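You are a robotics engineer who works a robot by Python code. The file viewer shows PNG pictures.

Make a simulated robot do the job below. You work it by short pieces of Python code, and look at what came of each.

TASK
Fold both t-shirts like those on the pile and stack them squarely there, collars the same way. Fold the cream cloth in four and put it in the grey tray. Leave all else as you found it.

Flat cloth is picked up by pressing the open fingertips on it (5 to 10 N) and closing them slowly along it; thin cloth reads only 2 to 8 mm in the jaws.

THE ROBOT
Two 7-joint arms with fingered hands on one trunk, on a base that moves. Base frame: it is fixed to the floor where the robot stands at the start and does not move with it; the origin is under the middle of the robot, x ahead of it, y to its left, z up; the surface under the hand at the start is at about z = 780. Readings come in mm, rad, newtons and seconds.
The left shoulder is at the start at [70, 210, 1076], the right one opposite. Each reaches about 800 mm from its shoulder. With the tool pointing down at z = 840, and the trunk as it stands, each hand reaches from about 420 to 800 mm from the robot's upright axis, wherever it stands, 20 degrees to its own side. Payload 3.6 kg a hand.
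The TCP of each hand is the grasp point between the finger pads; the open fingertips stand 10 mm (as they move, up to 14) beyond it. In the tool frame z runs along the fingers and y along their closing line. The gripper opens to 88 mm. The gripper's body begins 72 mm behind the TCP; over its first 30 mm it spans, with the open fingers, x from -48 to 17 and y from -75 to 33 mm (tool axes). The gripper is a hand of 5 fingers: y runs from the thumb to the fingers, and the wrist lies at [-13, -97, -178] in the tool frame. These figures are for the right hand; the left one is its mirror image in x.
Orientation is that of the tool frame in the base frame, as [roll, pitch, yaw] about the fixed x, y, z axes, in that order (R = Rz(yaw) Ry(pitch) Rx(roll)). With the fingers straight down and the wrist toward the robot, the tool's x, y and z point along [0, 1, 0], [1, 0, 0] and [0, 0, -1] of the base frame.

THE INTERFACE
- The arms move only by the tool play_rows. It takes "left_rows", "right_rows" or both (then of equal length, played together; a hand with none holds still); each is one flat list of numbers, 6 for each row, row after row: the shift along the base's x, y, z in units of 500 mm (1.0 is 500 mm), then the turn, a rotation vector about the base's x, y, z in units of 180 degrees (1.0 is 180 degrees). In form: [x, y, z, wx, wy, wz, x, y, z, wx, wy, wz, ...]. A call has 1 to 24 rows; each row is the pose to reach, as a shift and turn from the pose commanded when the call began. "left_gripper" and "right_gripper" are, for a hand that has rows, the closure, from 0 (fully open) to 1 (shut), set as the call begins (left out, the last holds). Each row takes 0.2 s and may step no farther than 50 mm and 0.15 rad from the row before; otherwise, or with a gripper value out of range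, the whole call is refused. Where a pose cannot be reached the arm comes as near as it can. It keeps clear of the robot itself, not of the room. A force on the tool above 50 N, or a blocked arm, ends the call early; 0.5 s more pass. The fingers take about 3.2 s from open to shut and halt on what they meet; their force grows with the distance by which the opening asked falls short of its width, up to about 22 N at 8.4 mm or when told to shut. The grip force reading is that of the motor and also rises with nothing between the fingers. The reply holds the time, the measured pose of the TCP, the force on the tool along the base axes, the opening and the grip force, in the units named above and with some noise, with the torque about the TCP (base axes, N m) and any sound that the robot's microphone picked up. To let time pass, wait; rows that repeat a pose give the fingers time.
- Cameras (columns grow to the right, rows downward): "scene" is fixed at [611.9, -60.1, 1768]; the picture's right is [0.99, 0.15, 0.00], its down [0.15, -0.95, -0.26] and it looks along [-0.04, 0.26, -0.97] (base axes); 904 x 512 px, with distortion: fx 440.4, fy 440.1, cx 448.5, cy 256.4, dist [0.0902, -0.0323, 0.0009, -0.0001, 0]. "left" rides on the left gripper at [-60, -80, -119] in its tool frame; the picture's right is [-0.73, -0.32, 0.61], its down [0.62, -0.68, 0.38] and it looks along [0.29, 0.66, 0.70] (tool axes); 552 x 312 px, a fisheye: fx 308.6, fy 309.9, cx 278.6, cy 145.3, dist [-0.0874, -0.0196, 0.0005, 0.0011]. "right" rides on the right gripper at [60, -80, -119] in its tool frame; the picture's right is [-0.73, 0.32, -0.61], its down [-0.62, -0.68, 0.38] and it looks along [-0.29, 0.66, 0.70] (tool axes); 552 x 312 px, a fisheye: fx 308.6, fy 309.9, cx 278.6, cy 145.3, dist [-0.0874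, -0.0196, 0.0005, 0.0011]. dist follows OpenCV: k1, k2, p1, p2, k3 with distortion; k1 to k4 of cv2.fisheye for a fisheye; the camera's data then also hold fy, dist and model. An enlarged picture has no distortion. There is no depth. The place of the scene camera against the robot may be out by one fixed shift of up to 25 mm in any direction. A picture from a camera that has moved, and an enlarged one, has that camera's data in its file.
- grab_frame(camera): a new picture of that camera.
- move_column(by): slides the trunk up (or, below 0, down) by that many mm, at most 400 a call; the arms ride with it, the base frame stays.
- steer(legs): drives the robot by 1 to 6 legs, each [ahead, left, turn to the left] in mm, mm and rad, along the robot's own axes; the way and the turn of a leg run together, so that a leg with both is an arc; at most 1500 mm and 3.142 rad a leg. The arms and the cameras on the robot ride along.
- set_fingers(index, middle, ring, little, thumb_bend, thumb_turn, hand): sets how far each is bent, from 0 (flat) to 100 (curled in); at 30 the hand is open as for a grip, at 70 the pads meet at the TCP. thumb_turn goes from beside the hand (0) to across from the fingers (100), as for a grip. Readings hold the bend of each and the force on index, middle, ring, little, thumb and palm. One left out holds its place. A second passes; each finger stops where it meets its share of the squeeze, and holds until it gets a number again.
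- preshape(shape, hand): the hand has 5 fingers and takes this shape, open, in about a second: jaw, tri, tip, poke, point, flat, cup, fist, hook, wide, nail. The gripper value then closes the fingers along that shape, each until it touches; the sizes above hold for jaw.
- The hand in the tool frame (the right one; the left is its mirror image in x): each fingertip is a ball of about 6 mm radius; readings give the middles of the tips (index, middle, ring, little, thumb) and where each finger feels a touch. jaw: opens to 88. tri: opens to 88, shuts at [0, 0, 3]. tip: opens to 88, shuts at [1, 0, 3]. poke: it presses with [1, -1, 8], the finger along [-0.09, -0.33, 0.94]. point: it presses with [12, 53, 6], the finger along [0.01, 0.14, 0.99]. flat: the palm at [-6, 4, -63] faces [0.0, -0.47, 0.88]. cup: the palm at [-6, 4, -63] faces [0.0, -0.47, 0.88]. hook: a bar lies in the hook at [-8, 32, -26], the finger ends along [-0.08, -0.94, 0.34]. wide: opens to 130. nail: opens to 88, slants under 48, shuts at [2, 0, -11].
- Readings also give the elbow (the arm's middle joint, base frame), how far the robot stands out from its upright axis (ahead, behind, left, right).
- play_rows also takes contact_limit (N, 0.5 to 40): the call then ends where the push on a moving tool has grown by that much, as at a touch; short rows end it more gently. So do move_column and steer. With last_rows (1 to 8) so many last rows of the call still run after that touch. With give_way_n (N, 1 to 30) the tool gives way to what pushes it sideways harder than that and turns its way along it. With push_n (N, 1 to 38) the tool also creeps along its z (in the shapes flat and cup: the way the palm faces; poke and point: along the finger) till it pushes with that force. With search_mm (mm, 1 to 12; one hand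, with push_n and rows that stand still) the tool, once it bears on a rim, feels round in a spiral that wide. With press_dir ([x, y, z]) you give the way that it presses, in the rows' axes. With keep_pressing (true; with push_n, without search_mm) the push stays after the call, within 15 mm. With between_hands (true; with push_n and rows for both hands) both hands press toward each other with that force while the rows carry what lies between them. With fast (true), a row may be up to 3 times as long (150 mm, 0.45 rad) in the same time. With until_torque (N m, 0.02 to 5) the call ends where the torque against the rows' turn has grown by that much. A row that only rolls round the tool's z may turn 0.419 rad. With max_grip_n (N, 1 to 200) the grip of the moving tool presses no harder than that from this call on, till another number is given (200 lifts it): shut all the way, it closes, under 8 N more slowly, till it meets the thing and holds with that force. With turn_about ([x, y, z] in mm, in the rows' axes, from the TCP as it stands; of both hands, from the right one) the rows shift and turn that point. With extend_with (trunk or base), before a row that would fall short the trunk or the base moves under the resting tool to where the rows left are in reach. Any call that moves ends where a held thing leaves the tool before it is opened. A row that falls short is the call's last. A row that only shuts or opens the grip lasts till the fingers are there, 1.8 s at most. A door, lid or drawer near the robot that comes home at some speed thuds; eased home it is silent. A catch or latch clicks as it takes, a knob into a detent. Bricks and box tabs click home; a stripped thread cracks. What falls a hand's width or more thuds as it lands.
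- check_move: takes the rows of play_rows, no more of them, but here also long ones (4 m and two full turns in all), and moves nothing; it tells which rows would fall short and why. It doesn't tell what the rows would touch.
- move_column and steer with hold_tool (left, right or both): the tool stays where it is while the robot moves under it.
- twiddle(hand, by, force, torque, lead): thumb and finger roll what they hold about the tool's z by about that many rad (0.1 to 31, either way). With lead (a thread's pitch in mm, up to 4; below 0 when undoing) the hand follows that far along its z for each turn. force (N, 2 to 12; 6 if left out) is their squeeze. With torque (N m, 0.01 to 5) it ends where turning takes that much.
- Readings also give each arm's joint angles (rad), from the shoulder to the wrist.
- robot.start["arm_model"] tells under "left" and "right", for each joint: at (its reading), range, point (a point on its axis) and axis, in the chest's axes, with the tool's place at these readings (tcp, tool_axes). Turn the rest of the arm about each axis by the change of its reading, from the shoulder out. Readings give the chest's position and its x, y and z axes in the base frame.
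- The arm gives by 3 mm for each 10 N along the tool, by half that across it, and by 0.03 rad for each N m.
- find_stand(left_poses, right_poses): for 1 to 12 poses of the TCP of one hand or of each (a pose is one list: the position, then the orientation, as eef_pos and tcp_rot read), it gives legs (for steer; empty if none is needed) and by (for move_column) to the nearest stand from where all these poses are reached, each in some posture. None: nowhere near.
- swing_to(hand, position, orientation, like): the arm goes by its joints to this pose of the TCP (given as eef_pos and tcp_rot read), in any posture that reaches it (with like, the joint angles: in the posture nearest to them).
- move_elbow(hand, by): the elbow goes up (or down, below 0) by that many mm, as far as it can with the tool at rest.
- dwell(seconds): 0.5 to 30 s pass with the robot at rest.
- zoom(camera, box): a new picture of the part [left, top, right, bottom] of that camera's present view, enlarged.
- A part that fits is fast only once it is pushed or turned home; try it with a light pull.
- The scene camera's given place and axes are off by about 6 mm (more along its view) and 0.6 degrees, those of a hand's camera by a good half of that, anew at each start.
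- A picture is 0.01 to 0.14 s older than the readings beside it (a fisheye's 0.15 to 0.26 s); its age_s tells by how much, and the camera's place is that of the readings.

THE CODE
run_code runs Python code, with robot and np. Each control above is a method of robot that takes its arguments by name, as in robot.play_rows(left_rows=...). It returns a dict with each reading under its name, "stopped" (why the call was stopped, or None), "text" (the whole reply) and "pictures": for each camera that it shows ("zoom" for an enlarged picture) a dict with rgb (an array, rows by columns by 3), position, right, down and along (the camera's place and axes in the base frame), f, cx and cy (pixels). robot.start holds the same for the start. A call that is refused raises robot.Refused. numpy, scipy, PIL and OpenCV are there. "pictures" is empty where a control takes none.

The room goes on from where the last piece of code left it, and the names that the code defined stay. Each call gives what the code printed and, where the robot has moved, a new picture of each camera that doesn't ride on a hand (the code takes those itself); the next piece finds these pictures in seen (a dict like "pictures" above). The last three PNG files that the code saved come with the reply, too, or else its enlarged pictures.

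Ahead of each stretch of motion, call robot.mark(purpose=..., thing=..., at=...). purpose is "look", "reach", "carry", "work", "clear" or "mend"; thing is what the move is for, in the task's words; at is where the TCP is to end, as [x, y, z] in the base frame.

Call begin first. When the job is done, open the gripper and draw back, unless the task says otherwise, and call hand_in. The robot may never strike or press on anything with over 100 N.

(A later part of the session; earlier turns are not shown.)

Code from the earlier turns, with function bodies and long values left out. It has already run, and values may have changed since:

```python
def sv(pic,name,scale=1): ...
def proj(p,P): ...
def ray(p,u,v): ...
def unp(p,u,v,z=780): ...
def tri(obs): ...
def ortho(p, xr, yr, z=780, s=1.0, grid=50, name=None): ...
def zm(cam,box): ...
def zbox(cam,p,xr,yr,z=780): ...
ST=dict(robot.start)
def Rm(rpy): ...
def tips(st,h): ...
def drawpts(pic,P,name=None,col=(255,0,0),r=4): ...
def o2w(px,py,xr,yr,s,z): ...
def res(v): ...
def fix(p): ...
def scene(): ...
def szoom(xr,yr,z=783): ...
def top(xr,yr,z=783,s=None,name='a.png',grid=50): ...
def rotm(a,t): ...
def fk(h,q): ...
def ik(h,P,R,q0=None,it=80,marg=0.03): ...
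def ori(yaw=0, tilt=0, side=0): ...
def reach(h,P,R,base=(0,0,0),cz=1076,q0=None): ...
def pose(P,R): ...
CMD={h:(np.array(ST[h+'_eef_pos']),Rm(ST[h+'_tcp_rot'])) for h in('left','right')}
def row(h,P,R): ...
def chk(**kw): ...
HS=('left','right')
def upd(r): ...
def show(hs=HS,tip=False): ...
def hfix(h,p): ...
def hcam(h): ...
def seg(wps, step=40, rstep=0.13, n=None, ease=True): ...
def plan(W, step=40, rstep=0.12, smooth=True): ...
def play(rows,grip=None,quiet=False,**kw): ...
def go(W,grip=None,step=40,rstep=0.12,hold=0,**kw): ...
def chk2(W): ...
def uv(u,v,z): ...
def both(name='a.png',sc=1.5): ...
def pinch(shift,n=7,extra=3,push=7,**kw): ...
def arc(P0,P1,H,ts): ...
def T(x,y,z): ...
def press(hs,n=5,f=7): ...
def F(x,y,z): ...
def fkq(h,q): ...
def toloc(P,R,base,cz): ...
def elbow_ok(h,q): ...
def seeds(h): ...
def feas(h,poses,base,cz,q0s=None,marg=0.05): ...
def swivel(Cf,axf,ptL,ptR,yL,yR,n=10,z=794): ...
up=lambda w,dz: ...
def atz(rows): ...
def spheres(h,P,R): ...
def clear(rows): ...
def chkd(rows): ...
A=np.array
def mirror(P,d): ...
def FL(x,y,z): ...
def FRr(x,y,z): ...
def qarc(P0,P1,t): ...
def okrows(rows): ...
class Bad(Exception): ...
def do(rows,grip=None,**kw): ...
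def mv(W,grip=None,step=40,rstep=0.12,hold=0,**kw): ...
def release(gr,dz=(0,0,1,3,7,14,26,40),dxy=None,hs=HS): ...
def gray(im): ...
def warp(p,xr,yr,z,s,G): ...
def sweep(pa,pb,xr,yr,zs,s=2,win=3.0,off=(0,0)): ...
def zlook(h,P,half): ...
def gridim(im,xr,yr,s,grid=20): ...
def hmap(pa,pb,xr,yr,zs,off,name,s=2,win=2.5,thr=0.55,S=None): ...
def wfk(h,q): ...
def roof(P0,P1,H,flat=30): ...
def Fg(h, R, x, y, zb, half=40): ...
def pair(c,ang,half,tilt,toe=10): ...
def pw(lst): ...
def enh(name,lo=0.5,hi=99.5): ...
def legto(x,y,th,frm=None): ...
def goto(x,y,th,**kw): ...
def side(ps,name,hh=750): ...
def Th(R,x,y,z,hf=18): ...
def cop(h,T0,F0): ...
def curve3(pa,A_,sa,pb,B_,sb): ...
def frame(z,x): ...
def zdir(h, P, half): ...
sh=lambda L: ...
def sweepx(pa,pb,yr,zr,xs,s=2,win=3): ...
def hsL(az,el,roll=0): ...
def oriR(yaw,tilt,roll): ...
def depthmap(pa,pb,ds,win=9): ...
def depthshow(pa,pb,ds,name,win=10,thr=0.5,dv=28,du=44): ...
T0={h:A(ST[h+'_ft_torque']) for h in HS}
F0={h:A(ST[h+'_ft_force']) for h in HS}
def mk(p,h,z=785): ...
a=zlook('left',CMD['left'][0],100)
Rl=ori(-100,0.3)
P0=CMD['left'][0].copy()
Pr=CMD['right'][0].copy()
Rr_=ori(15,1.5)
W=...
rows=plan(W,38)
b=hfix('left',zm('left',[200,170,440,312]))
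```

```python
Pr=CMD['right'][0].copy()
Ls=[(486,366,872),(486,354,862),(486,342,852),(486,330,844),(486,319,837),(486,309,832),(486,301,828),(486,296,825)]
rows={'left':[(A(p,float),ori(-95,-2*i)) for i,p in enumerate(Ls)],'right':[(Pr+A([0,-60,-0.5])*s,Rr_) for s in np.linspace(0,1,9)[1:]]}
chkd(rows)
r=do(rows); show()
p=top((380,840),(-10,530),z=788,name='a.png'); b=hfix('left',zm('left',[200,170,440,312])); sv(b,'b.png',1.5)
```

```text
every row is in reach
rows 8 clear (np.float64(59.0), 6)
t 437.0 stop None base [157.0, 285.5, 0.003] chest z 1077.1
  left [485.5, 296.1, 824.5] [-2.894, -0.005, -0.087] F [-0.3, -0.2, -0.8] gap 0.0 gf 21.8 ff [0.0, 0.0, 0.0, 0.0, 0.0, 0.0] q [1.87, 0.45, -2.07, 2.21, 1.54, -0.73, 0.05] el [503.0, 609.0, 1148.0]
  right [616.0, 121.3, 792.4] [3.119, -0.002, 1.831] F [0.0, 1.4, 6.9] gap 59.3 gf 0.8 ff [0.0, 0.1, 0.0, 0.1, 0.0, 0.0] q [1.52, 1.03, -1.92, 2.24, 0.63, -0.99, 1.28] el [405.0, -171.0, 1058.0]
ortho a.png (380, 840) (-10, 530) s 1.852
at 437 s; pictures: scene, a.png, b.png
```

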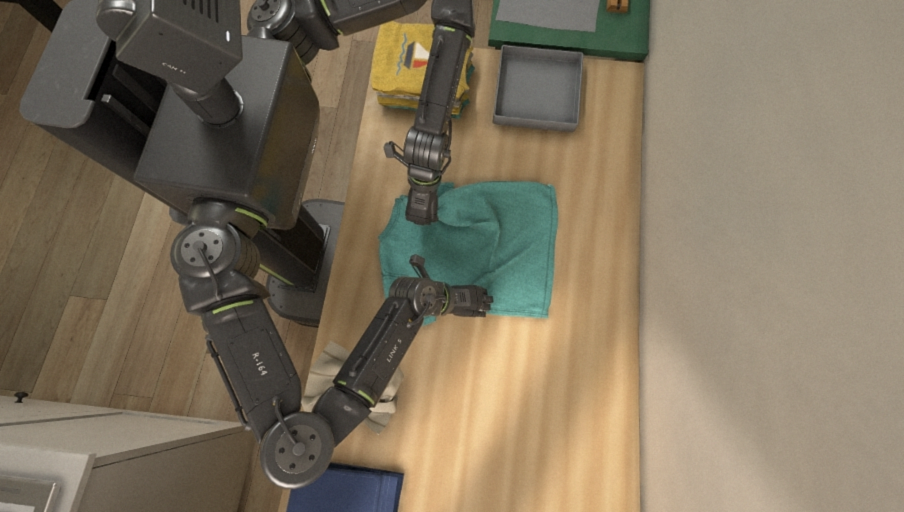

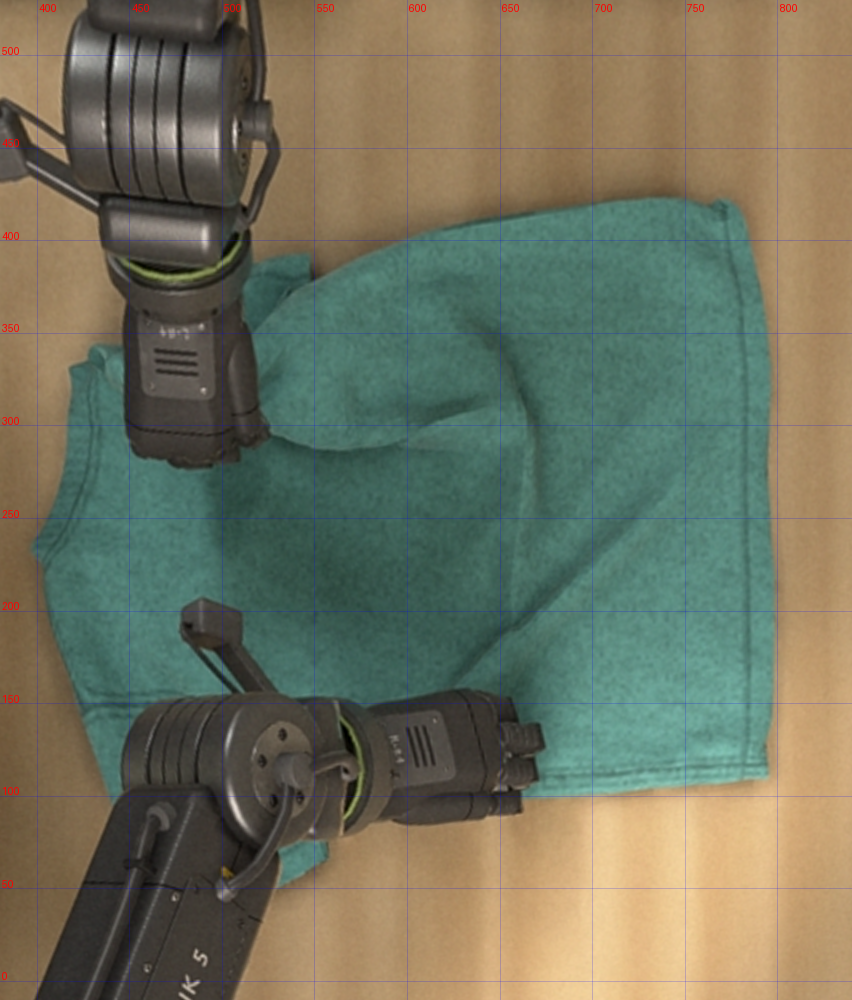

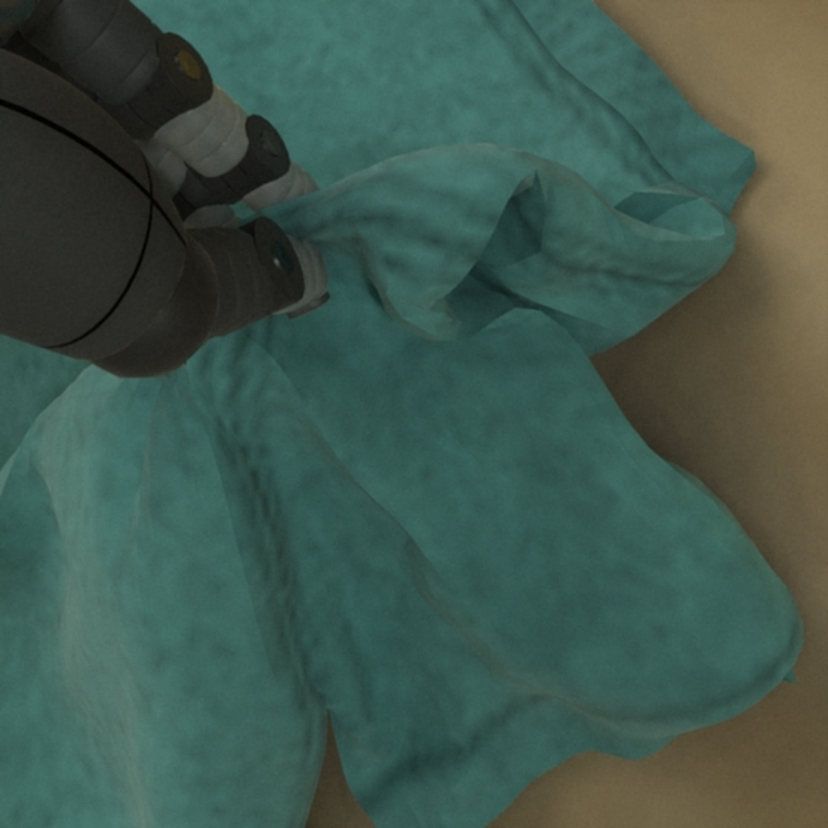

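```python
Rl=ori(-95,-10)
r=mv({'left':[(A([486,286,812.]),ori(-95,-14))]},step=10)
Pl,Rl=CMD['left']
rows={'left':[(Pl+d,ori(-95+a,t)) for d,a,t in zip(A([[0,0,0],[0,0,1],[0,0,3],[0,2,10],[2,6,25],[8,20,45],[16,45,58],[24,72,64],[30,98,66],[34,118,66]],float),(0,0,0,0,0,2,5,8,12,15),(-14,-14,-14,-14,-12,-9,-6,-3,0,0))]}
r=do(rows,grip={'left':0.58}); show(['left'])
p=top((380,840),(-10,530),z=788,name='a.png'); b=zlook('left',[495,380,795],110); sv(b,'b.png',1.5); ortho(b,(410,600),(280,460),790,5,10,'c.png')
```

```text
t 441.0 stop None base [157.0, 285.5, 0.003] chest z 1078.0
  left [519.9, 405.5, 877.8] [3.14, 0.0, 0.176] F [-0.5, -1.2, -0.6] gap 37.1 gf 0.1 ff [0.1, 0.0, 0.0, 0.0, 0.1, 0.0] q [1.93, 1.08, -2.06, 2.33, 1.75, -0.7, -0.28] el [385.0, 757.0, 1124.0]
ortho a.png (380, 840) (-10, 530) s 1.852
at 441 s; pictures: scene, a.png, b.png, c.png
```

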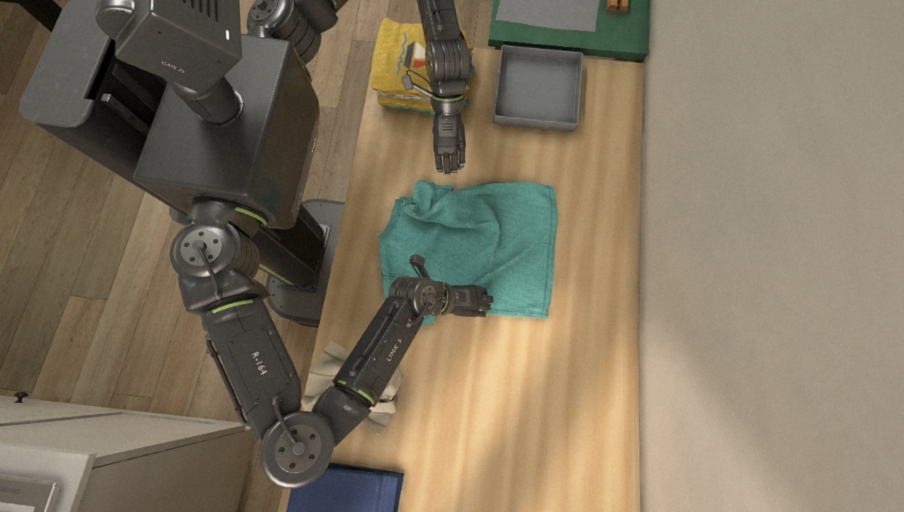

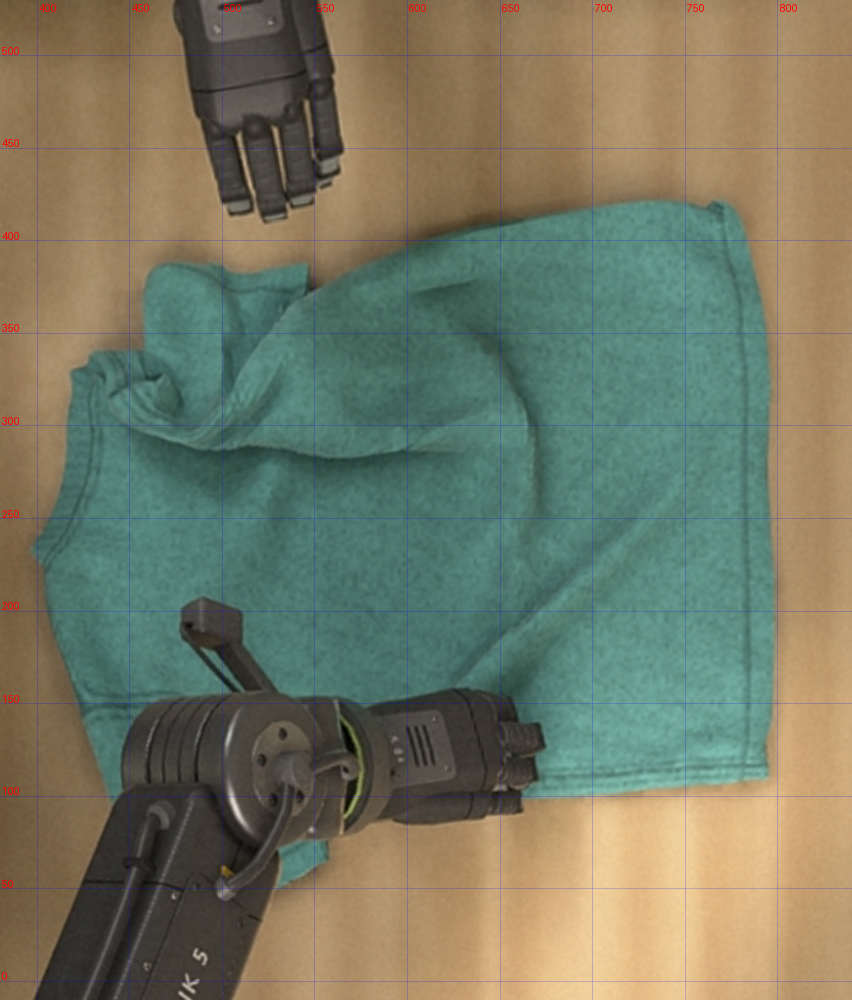

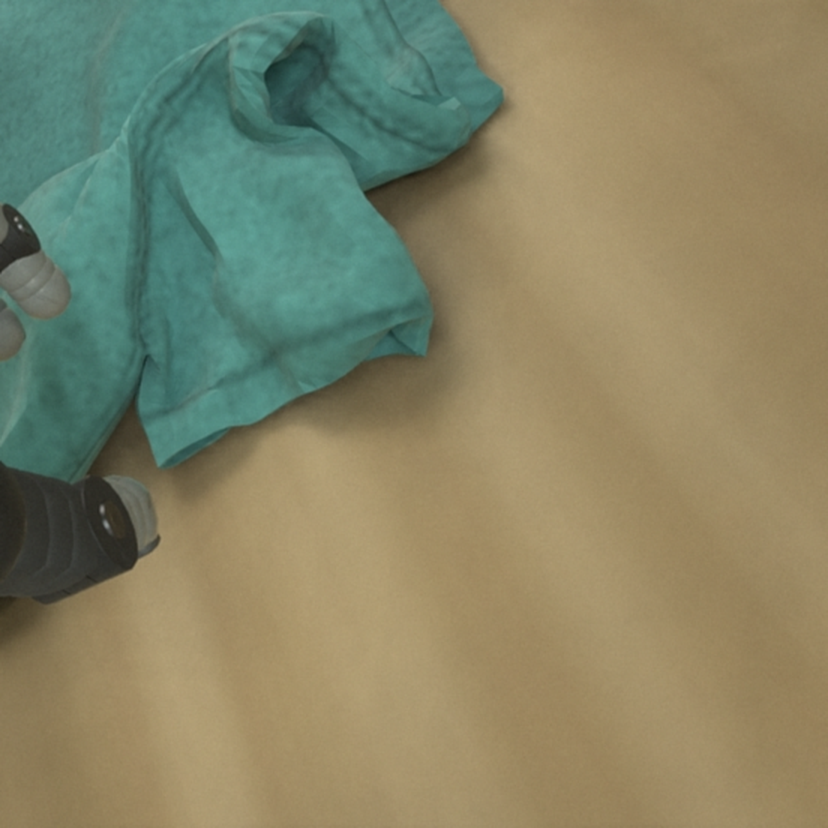

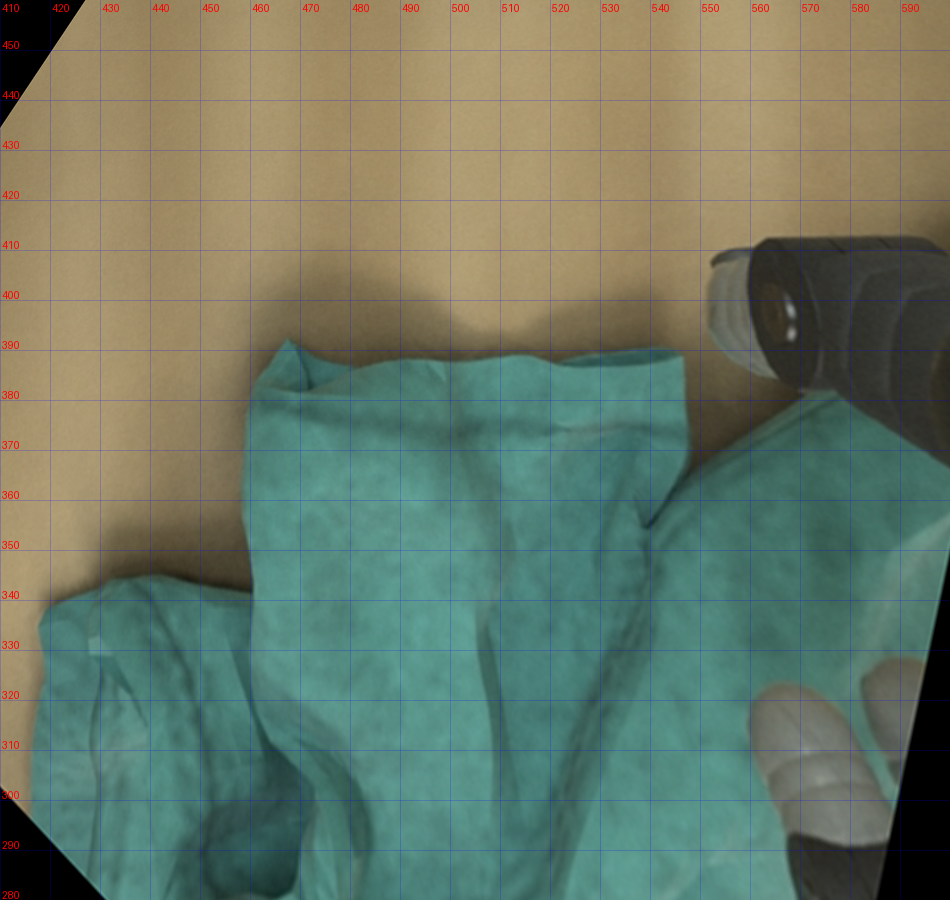

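```python
robot.mark(purpose='mend',thing='teal t-shirt',at=[506,466,792])
Rl=ori(-88,1)
r=mv({'left':[(A([500,368,845.]),ori(-86,1)),(A([494,358,820.]),Rl),(A([494,358,806.]),Rl)]},grip={'left':0.59},step=22)
T0['left']=A(ST['left_ft_torque']); F0['left']=A(ST['left_ft_force'])
r=play({'left':[(A([494,358,795.]),Rl)]},quiet=True); press(['left'],4,7); show(['left'],tip=True); cop('left',T0['left'],F0['left'])
a=zlook('left',CMD['left'][0],100)
Pl=CMD['left'][0].copy()
rows={'left':[(Pl+A([10*s,100*s,0]),ori(-88-20*s,1)) for s in np.linspace(0,1,9)[1:]]}
r=play(rows,push_n=7,quiet=True); show()
p=top((380,840),(-10,530),z=788,name='a.png'); b=zlook('left',CMD['left'][0],130); side([a,b],'b.png',750)
```

```text
t 444.8 stop None base [157.0, 285.5, 0.003] chest z 1079.4
  left [493.9, 358.2, 791.3] [3.124, -0.003, 0.035] F [1.2, 0.2, 8.5] gap 36.8 gf 0.1 ff [0.0, 0.1, 0.0, 0.0, 0.0, 0.0] q [1.7, 0.86, -2.15, 2.29, 1.41, -0.5, -0.16] el [441.0, 717.0, 1092.0]
    tips [[489.8, 333.9, 788.7], [503.7, 334.9, 788.9], [517.9, 335.7, 791.8], [530.2, 332.8, 801.6], [492.8, 383.6, 789.0]]
left centre of pressure (tool x,y) -6.6 12.1 F [ 1.7 -0.8 -8.7] T [-0.098 -0.043 -0.031]
t 447.1 stop None base [157.0, 285.5, 0.003] chest z 1079.3
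  left [504.1, 457.0, 790.9] [3.122, -0.005, -0.312] F [-0.6, -3.7, 8.2] gap 36.4 gf 0.1 ff [0.1, 0.1, 0.0, 0.0, 0.1, 0.1] q [1.64, 1.12, -2.04, 2.12, 2.04, -0.85, -1.22] el [380.0, 765.0, 1076.0]
  right [615.8, 121.0, 792.5] [3.117, -0.002, 1.831] F [0.0, 0.9, 6.6] gap 59.5 gf 0.2 ff [0.0, 0.1, 0.0, 0.1, 0.0, 0.0] q [1.52, 1.03, -1.92, 2.23, 0.63, -0.98, 1.28] el [406.0, -171.0, 1060.0]
ortho a.png (380, 840) (-10, 530) s 1.852
at 447 s; pictures: scene, a.png, b.png
```

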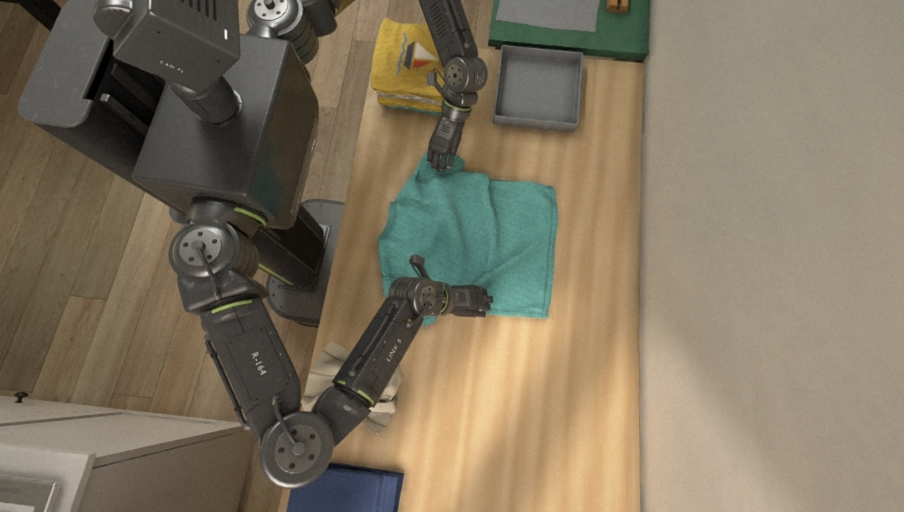

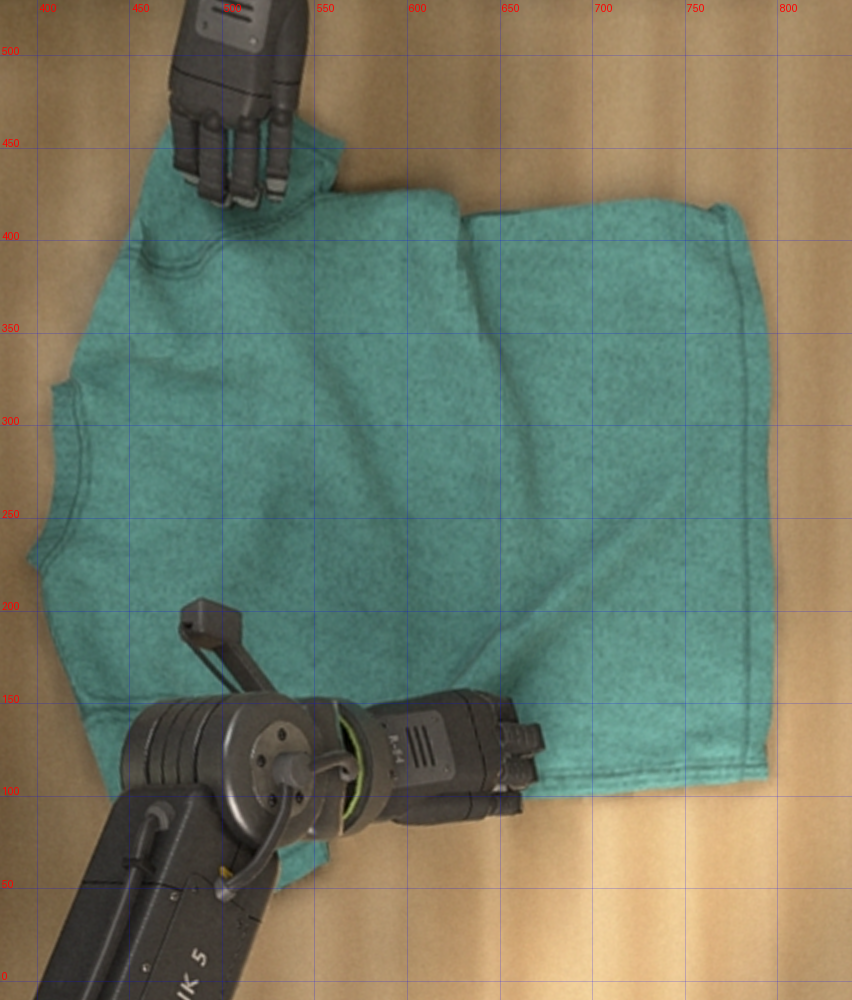

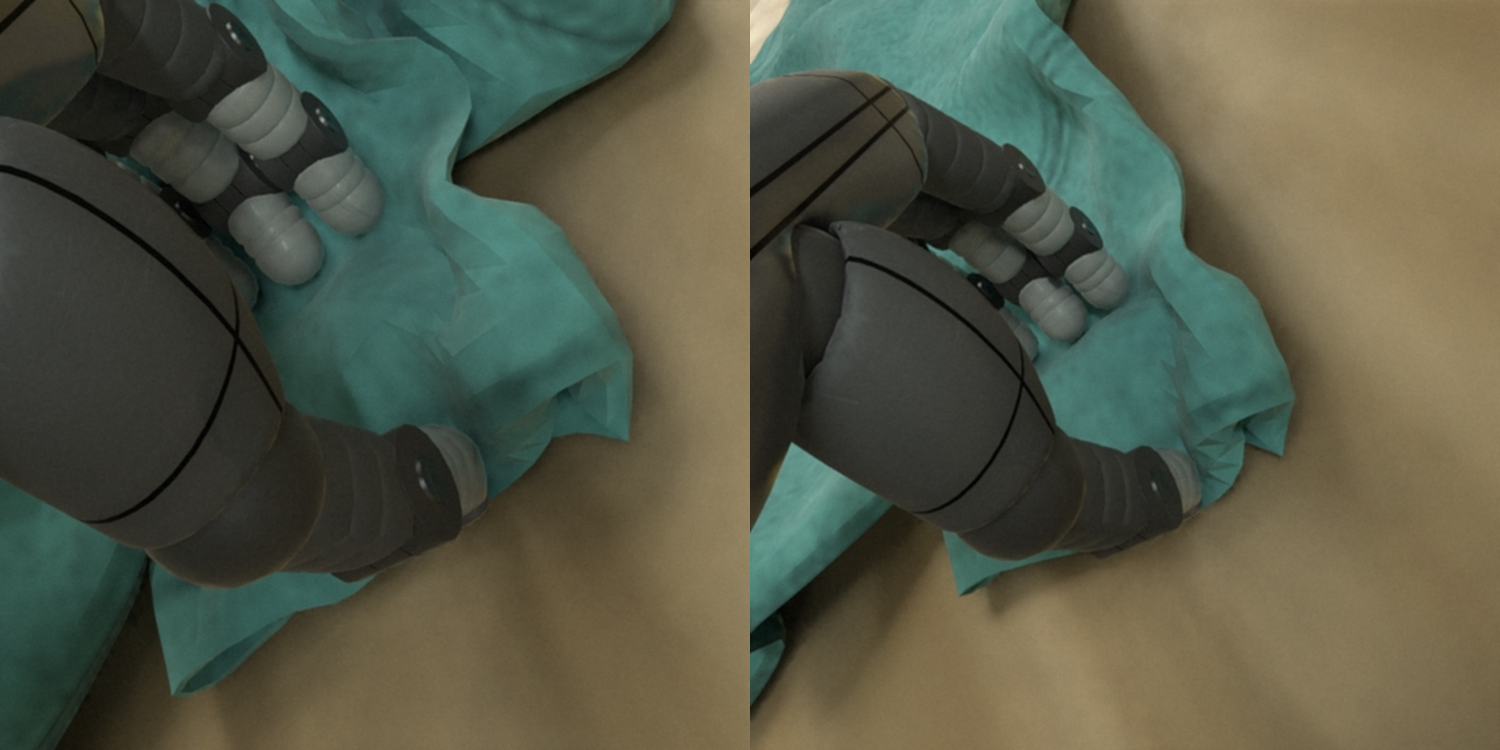

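```python
robot.mark(purpose='reach',thing='teal t-shirt',at=[760,394,792])
Pr=CMD['right'][0].copy(); Rr_=ori(72,2)
W={'right':[(Pr+[0,0,14],ori(15,2)),(A([690,260,850.]),ori(48,2)),(A([752,385,825.]),Rr_),(A([756,394,803.]),Rr_)]}
r=mv(W,grip={'right':0.67},step=38); show(['right'],tip=True)
T0['right']=A(ST['right_ft_torque']); F0['right']=A(ST['right_ft_force'])
c=zlook('right',CMD['right'][0],90); sv(mk(c,'right'),'a.png',1.5)
```

```text
STOPPED stopped in row 3 (right hand): the held thing left the tool; the commanded pose is now the measured one
t 449.0 stop stopped in row 3 (right hand): the held thing left the tool; the commanded pose is now the measured one base [157.0, 285.5, 0.003] chest z 1079.0
  right [641.7, 168.5, 834.6] [3.1, 0.005, 2.11] F [-0.2, -0.6, 0.2] gap 28.1 gf 0.1 ff [0.1, 0.0, 0.0, 0.0, 0.1, 0.1] q [1.66, 0.92, -1.91, 2.14, 0.88, -0.84, 0.97] el [433.0, -149.0, 1087.0]
    tips [[655.7, 183.1, 832.0], [664.0, 170.2, 832.6], [671.1, 159.3, 835.6], [679.5, 148.7, 845.2], [623.3, 158.0, 831.0]]
at 449 s; pictures: scene, a.png
```

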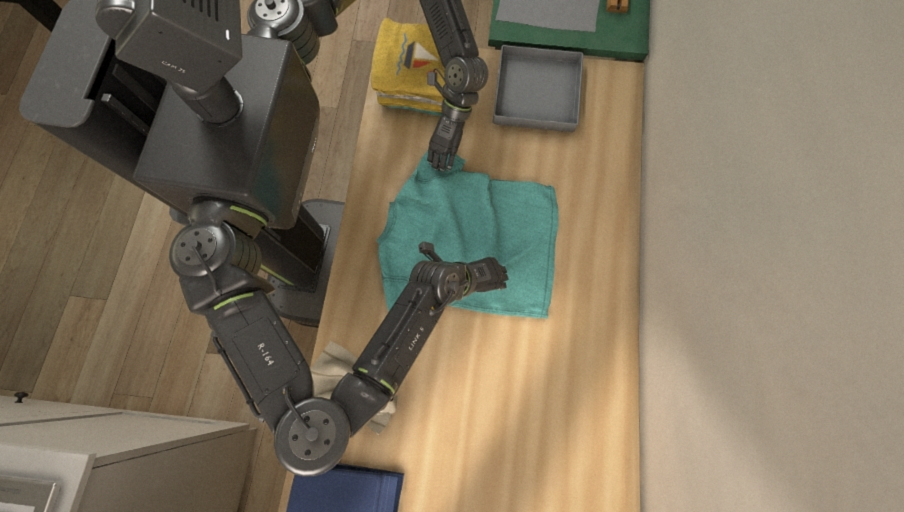

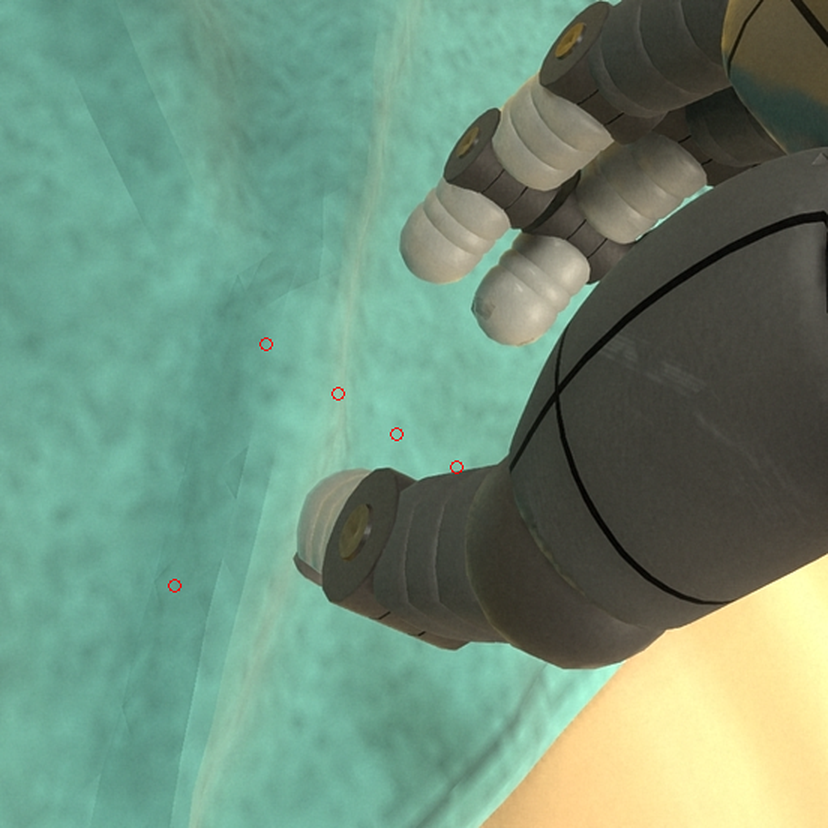

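```python
W={'right':[(A([700,275,850.]),ori(52,2)),(A([752,385,825.]),Rr_),(A([756,394,803.]),Rr_)]}
r=mv(W,step=38); show(['right'],tip=True)
T0['right']=A(ST['right_ft_torque']); F0['right']=A(ST['right_ft_force'])
c=zlook('right',CMD['right'][0],90); sv(mk(c,'right'),'a.png',1.5)
```

```text
t 451.1 stop None base [156.9, 285.5, 0.003] chest z 1079.2
  right [755.1, 394.7, 803.3] [3.107, 0.0, 2.824] F [0.7, -1.3, 0.4] gap 28.2 gf 0.1 ff [0.0, 0.0, 0.0, 0.1, 0.0, 0.0] q [1.41, 0.07, -1.65, 0.94, 1.82, -0.78, -0.52] el [529.0, 87.0, 1029.0]
    tips [[756.4, 416.2, 800.8], [770.8, 410.6, 801.1], [783.3, 407.0, 804.0], [796.8, 404.5, 813.6], [748.1, 374.7, 799.9]]
at 451 s; pictures: scene, a.png
```

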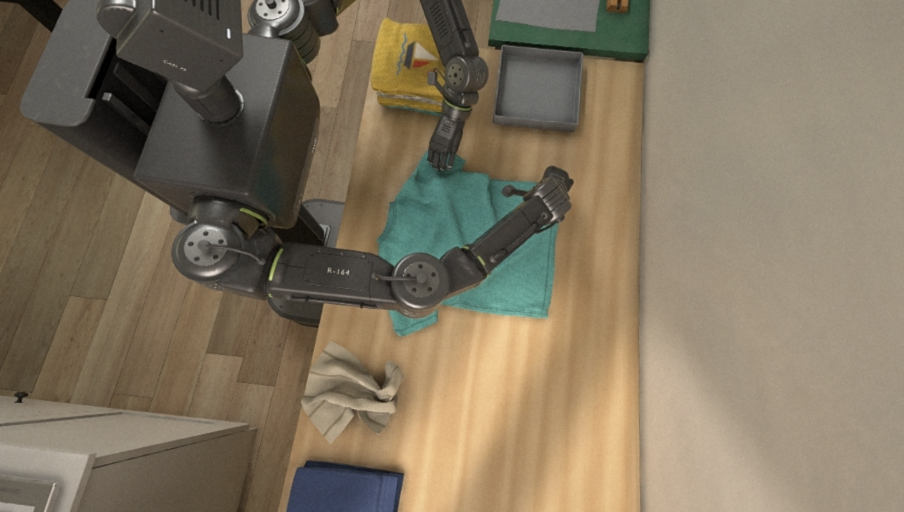

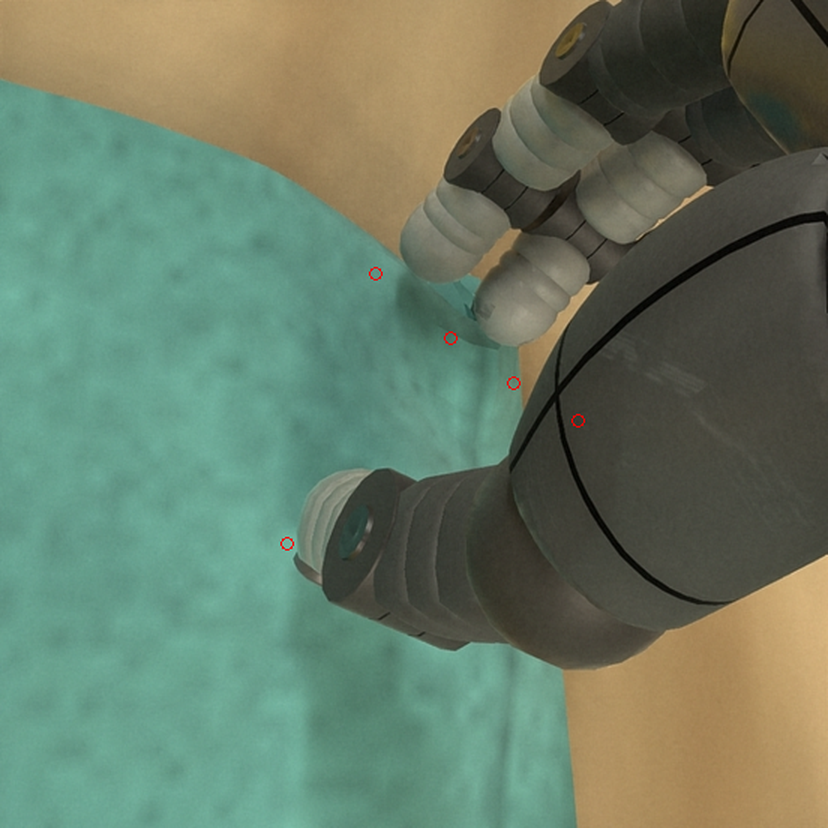

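```python
r=play({'right':[(A([756,394,794.]),Rr_)]},quiet=True); press(['right'],4,7); cop('right',T0['right'],F0['right'])
robot.mark(purpose='work',thing='teal t-shirt',at=[770,396,792])
Pl,Pr=CMD['left'][0].copy(),CMD['right'][0].copy()
rows={'left':[(Pl+A([-13,4,0])*s,ori(-108,1)) for s in (0.25,0.5,0.75,1,1)],'right':[(Pr+A([13,2,0])*s,Rr_) for s in (0.25,0.5,0.75,1,1)]}
r=play(rows,push_n=8,quiet=True); show(tip=True)
for h in HS: cop(h,T0[h],F0[h])
p=top((380,840),(-10,530),z=788,name='a.png')
```

```text
right centre of pressure (tool x,y) -6.3 -17.9 F [ 0.4  0.3 -6. ] T [ 0.105 -0.034  0.019]
t 455.8 stop None base [156.9, 285.5, 0.005] chest z 1079.2
  left [492.1, 462.2, 790.8] [3.126, -0.005, -0.314] F [2.0, -1.1, 6.7] gap 36.7 gf 0.0 ff [0.1, 0.1, 0.0, 0.1, 0.0, 0.0] q [1.64, 1.16, -2.05, 2.16, 2.01, -0.85, -1.2] el [370.0, 771.0, 1075.0]
    tips [[480.0, 441.2, 788.1], [493.4, 436.4, 787.6], [507.0, 432.9, 791.3], [517.5, 425.9, 801.1], [500.0, 486.0, 788.7]]
  right [768.5, 395.5, 792.6] [3.11, 0.0, 2.824] F [-1.7, -0.7, 7.3] gap 28.5 gf 0.0 ff [0.0, 0.0, 0.1, 0.1, 0.0, 0.0] q [1.37, -0.0, -1.6, 0.78, 1.84, -0.82, -0.64] el [526.0, 109.0, 1018.0]
    tips [[769.6, 416.3, 789.5], [785.1, 411.6, 789.8], [796.7, 407.8, 793.2], [810.2, 405.4, 802.8], [762.2, 375.4, 789.3]]
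left centre of pressure (tool x,y) -10.2 21.1 F [ 2.4 -0.3 -6.9] T [-0.142 -0.049  0.019]
right centre of pressure (tool x,y) -14.4 -10.2 F [ 2.5  0.  -6.9] T [ 0.07  -0.077  0.058]
ortho a.png (380, 840) (-10, 530) s 1.852
at 456 s; pictures: scene, a.png
```

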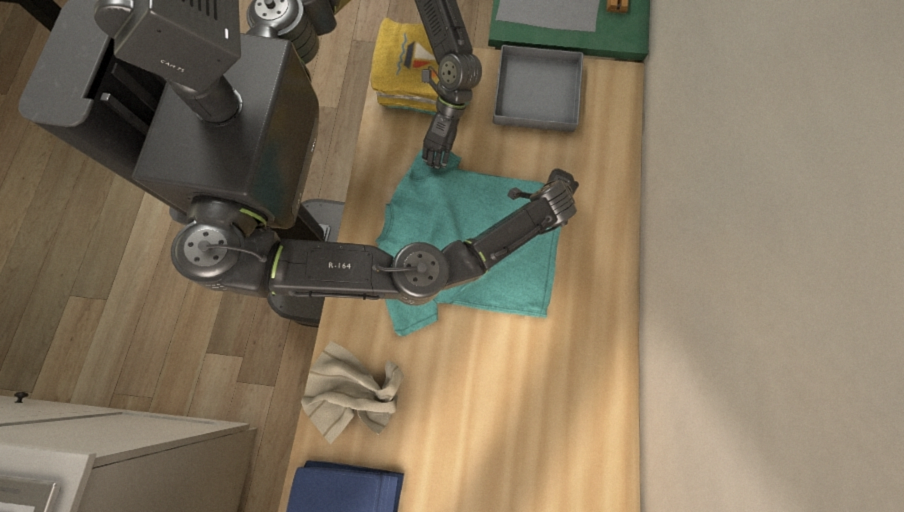

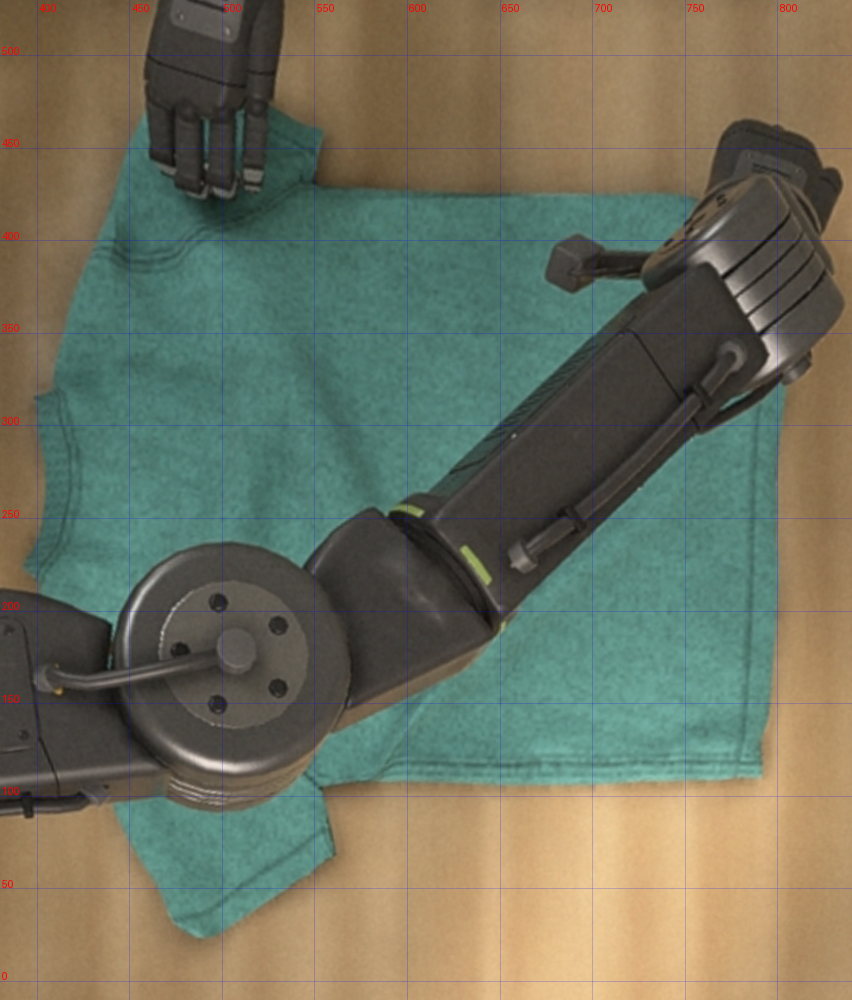

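```python
BIAS={'left':(ori(-88,1).T@T0['left'],ori(-88,1).T@F0['left']),'right':(Rr_.T@T0['right'],Rr_.T@F0['right'])}
def zero(hs=HS):
    for h in hs: R=CMD[h][1]; BIAS[h]=(R.T@A(ST[h+'_ft_torque']),R.T@A(ST[h+'_ft_force']))
def cp(h): R=CMD[h][1]; return cop(h,R@BIAS[h][0],R@BIAS[h][1])
for h in HS: cp(h)
Pl,Pr=CMD['left'][0].copy(),CMD['right'][0].copy()
Rl,Rr_=ori(-108,2.5),ori(72,1.3)
r=play({'left':[(Pl+[1,0,0],Rl)]*4,'right':[(Pr+[-1,0,0],Rr_)]*4},push_n=9,quiet=True)
for h in HS: cp(h)
```

```text
left centre of pressure (tool x,y) -15.4 19.5 F [ 2.7 -0.2 -6.9] T [-0.133 -0.082  0.018]
right centre of pressure (tool x,y) -14.4 -10.2 F [ 2.5  0.  -6.9] T [ 0.07  -0.077  0.057]
left centre of pressure (tool x,y) -0.8 -18.3 F [ 0.3 -0.1 -7.9] T [ 0.145 -0.004  0.02 ]
right centre of pressure (tool x,y) -10.1 -16.3 F [ 2.   0.2 -8.5] T [ 0.136 -0.068  0.077]
at 458 s; pictures: scene
```

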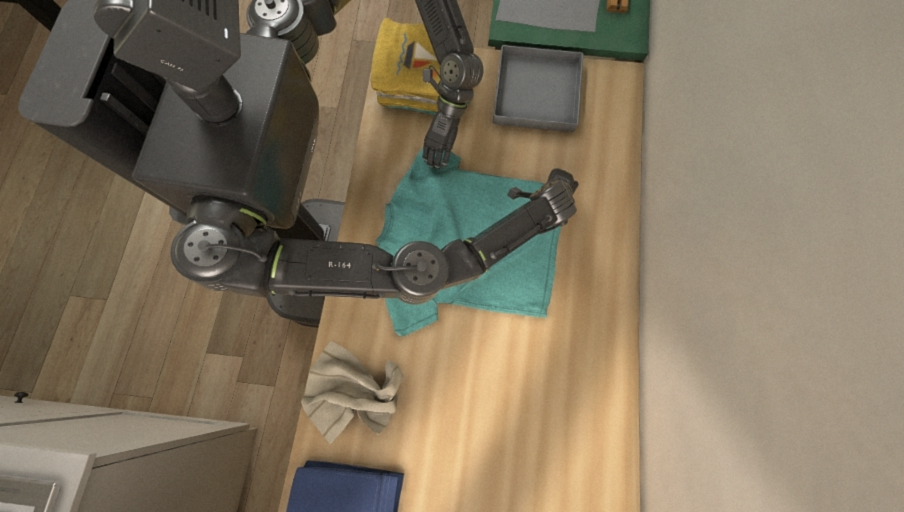

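```python
Pl,Pr=CMD['left'][0].copy(),CMD['right'][0].copy(); Rl,Rr_=ori(-108,1.7),ori(72,0.5)
rows={'left':[(Pl+A([-6,-18,0])*min(1,(i+1)/7),Rl) for i in range(10)],'right':[(Pr+A([-3.3,-10,0])*min(1,(i+1)/5),Rr_) for i in range(10)]}
r=play(rows,grip={'left':1,'right':1},push_n=9,quiet=True); show(tip=True)
Pl,Pr=CMD['left'][0].copy(),CMD['right'][0].copy()
robot.mark(purpose='work',thing='teal t-shirt',at=[490,280,805])
W={'left':[(Pl+[1,-3,12],Rl),(Pl+[3,-30,48],ori(-102,-2)),(A([490,375,872.]),ori(-94,-8))],'right':[(Pr+[0,-1,7],Rr_),(Pr+[-1,-8,26],ori(72,10)),(A([763,362,836.]),ori(73,22))]}
r=mv(W,step=16); show()
p=top((380,840),(100,530),z=788,name='a.png'); b=zlook('left',CMD['left'][0]+[0,0,-30],130); c=zlook('right',CMD['right'][0]+[-20,0,-20],120); side([b,c],'b.png',800)
```

```text
t 459.9 stop None base [157.0, 285.5, 0.003] chest z 1079.3
  left [486.8, 444.7, 791.3] [3.112, 0.003, -0.314] F [0.7, 1.2, 8.5] gap 0.0 gf 22.0 ff [0.0, 0.1, 0.0, 0.0, 0.0, 0.1] q [1.62, 1.12, -2.04, 2.18, 1.99, -0.82, -1.15] el [380.0, 765.0, 1074.0]
    tips [[481.4, 445.7, 788.2], [493.2, 440.1, 788.2], [508.4, 437.7, 791.2], [521.5, 433.6, 801.4], [491.9, 455.6, 788.2]]
  right [765.6, 385.9, 793.1] [3.133, 0.002, 2.827] F [0.5, -0.6, 9.3] gap 0.0 gf 22.2 ff [0.0, 0.0, 0.0, 0.0, 0.0, 0.1] q [1.38, 0.03, -1.61, 0.83, 1.82, -0.83, -0.61] el [527.0, 99.0, 1021.0]
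    tips [[761.6, 391.1, 788.9], [774.4, 387.4, 790.2], [787.4, 376.9, 792.4], [800.7, 374.1, 803.4], [762.7, 379.6, 790.4]]
t 462.2 stop None base [157.0, 285.5, 0.005] chest z 1078.9
  left [490.3, 375.3, 869.5] [-3.005, 0.0, -0.068] F [-0.4, -0.1, -1.0] gap 0.0 gf 22.2 ff [0.0, 0.0, 0.0, 0.0, 0.1, 0.0] q [1.89, 0.88, -2.0, 2.35, 1.74, -0.81, -0.3] el [432.0, 719.0, 1136.0]
  right [762.9, 361.1, 832.2] [2.758, -0.002, 2.847] F [-0.2, -0.8, 0.8] gap 0.0 gf 21.4 ff [0.1, 0.0, 0.0, 0.1, 0.0, 0.0] q [1.24, 0.32, -1.39, 1.17, 1.92, -0.64, -0.8] el [511.0, 10.0, 987.0]
ortho a.png (380, 840) (100, 530) s 2.326
at 462 s; pictures: scene, a.png, b.png
```

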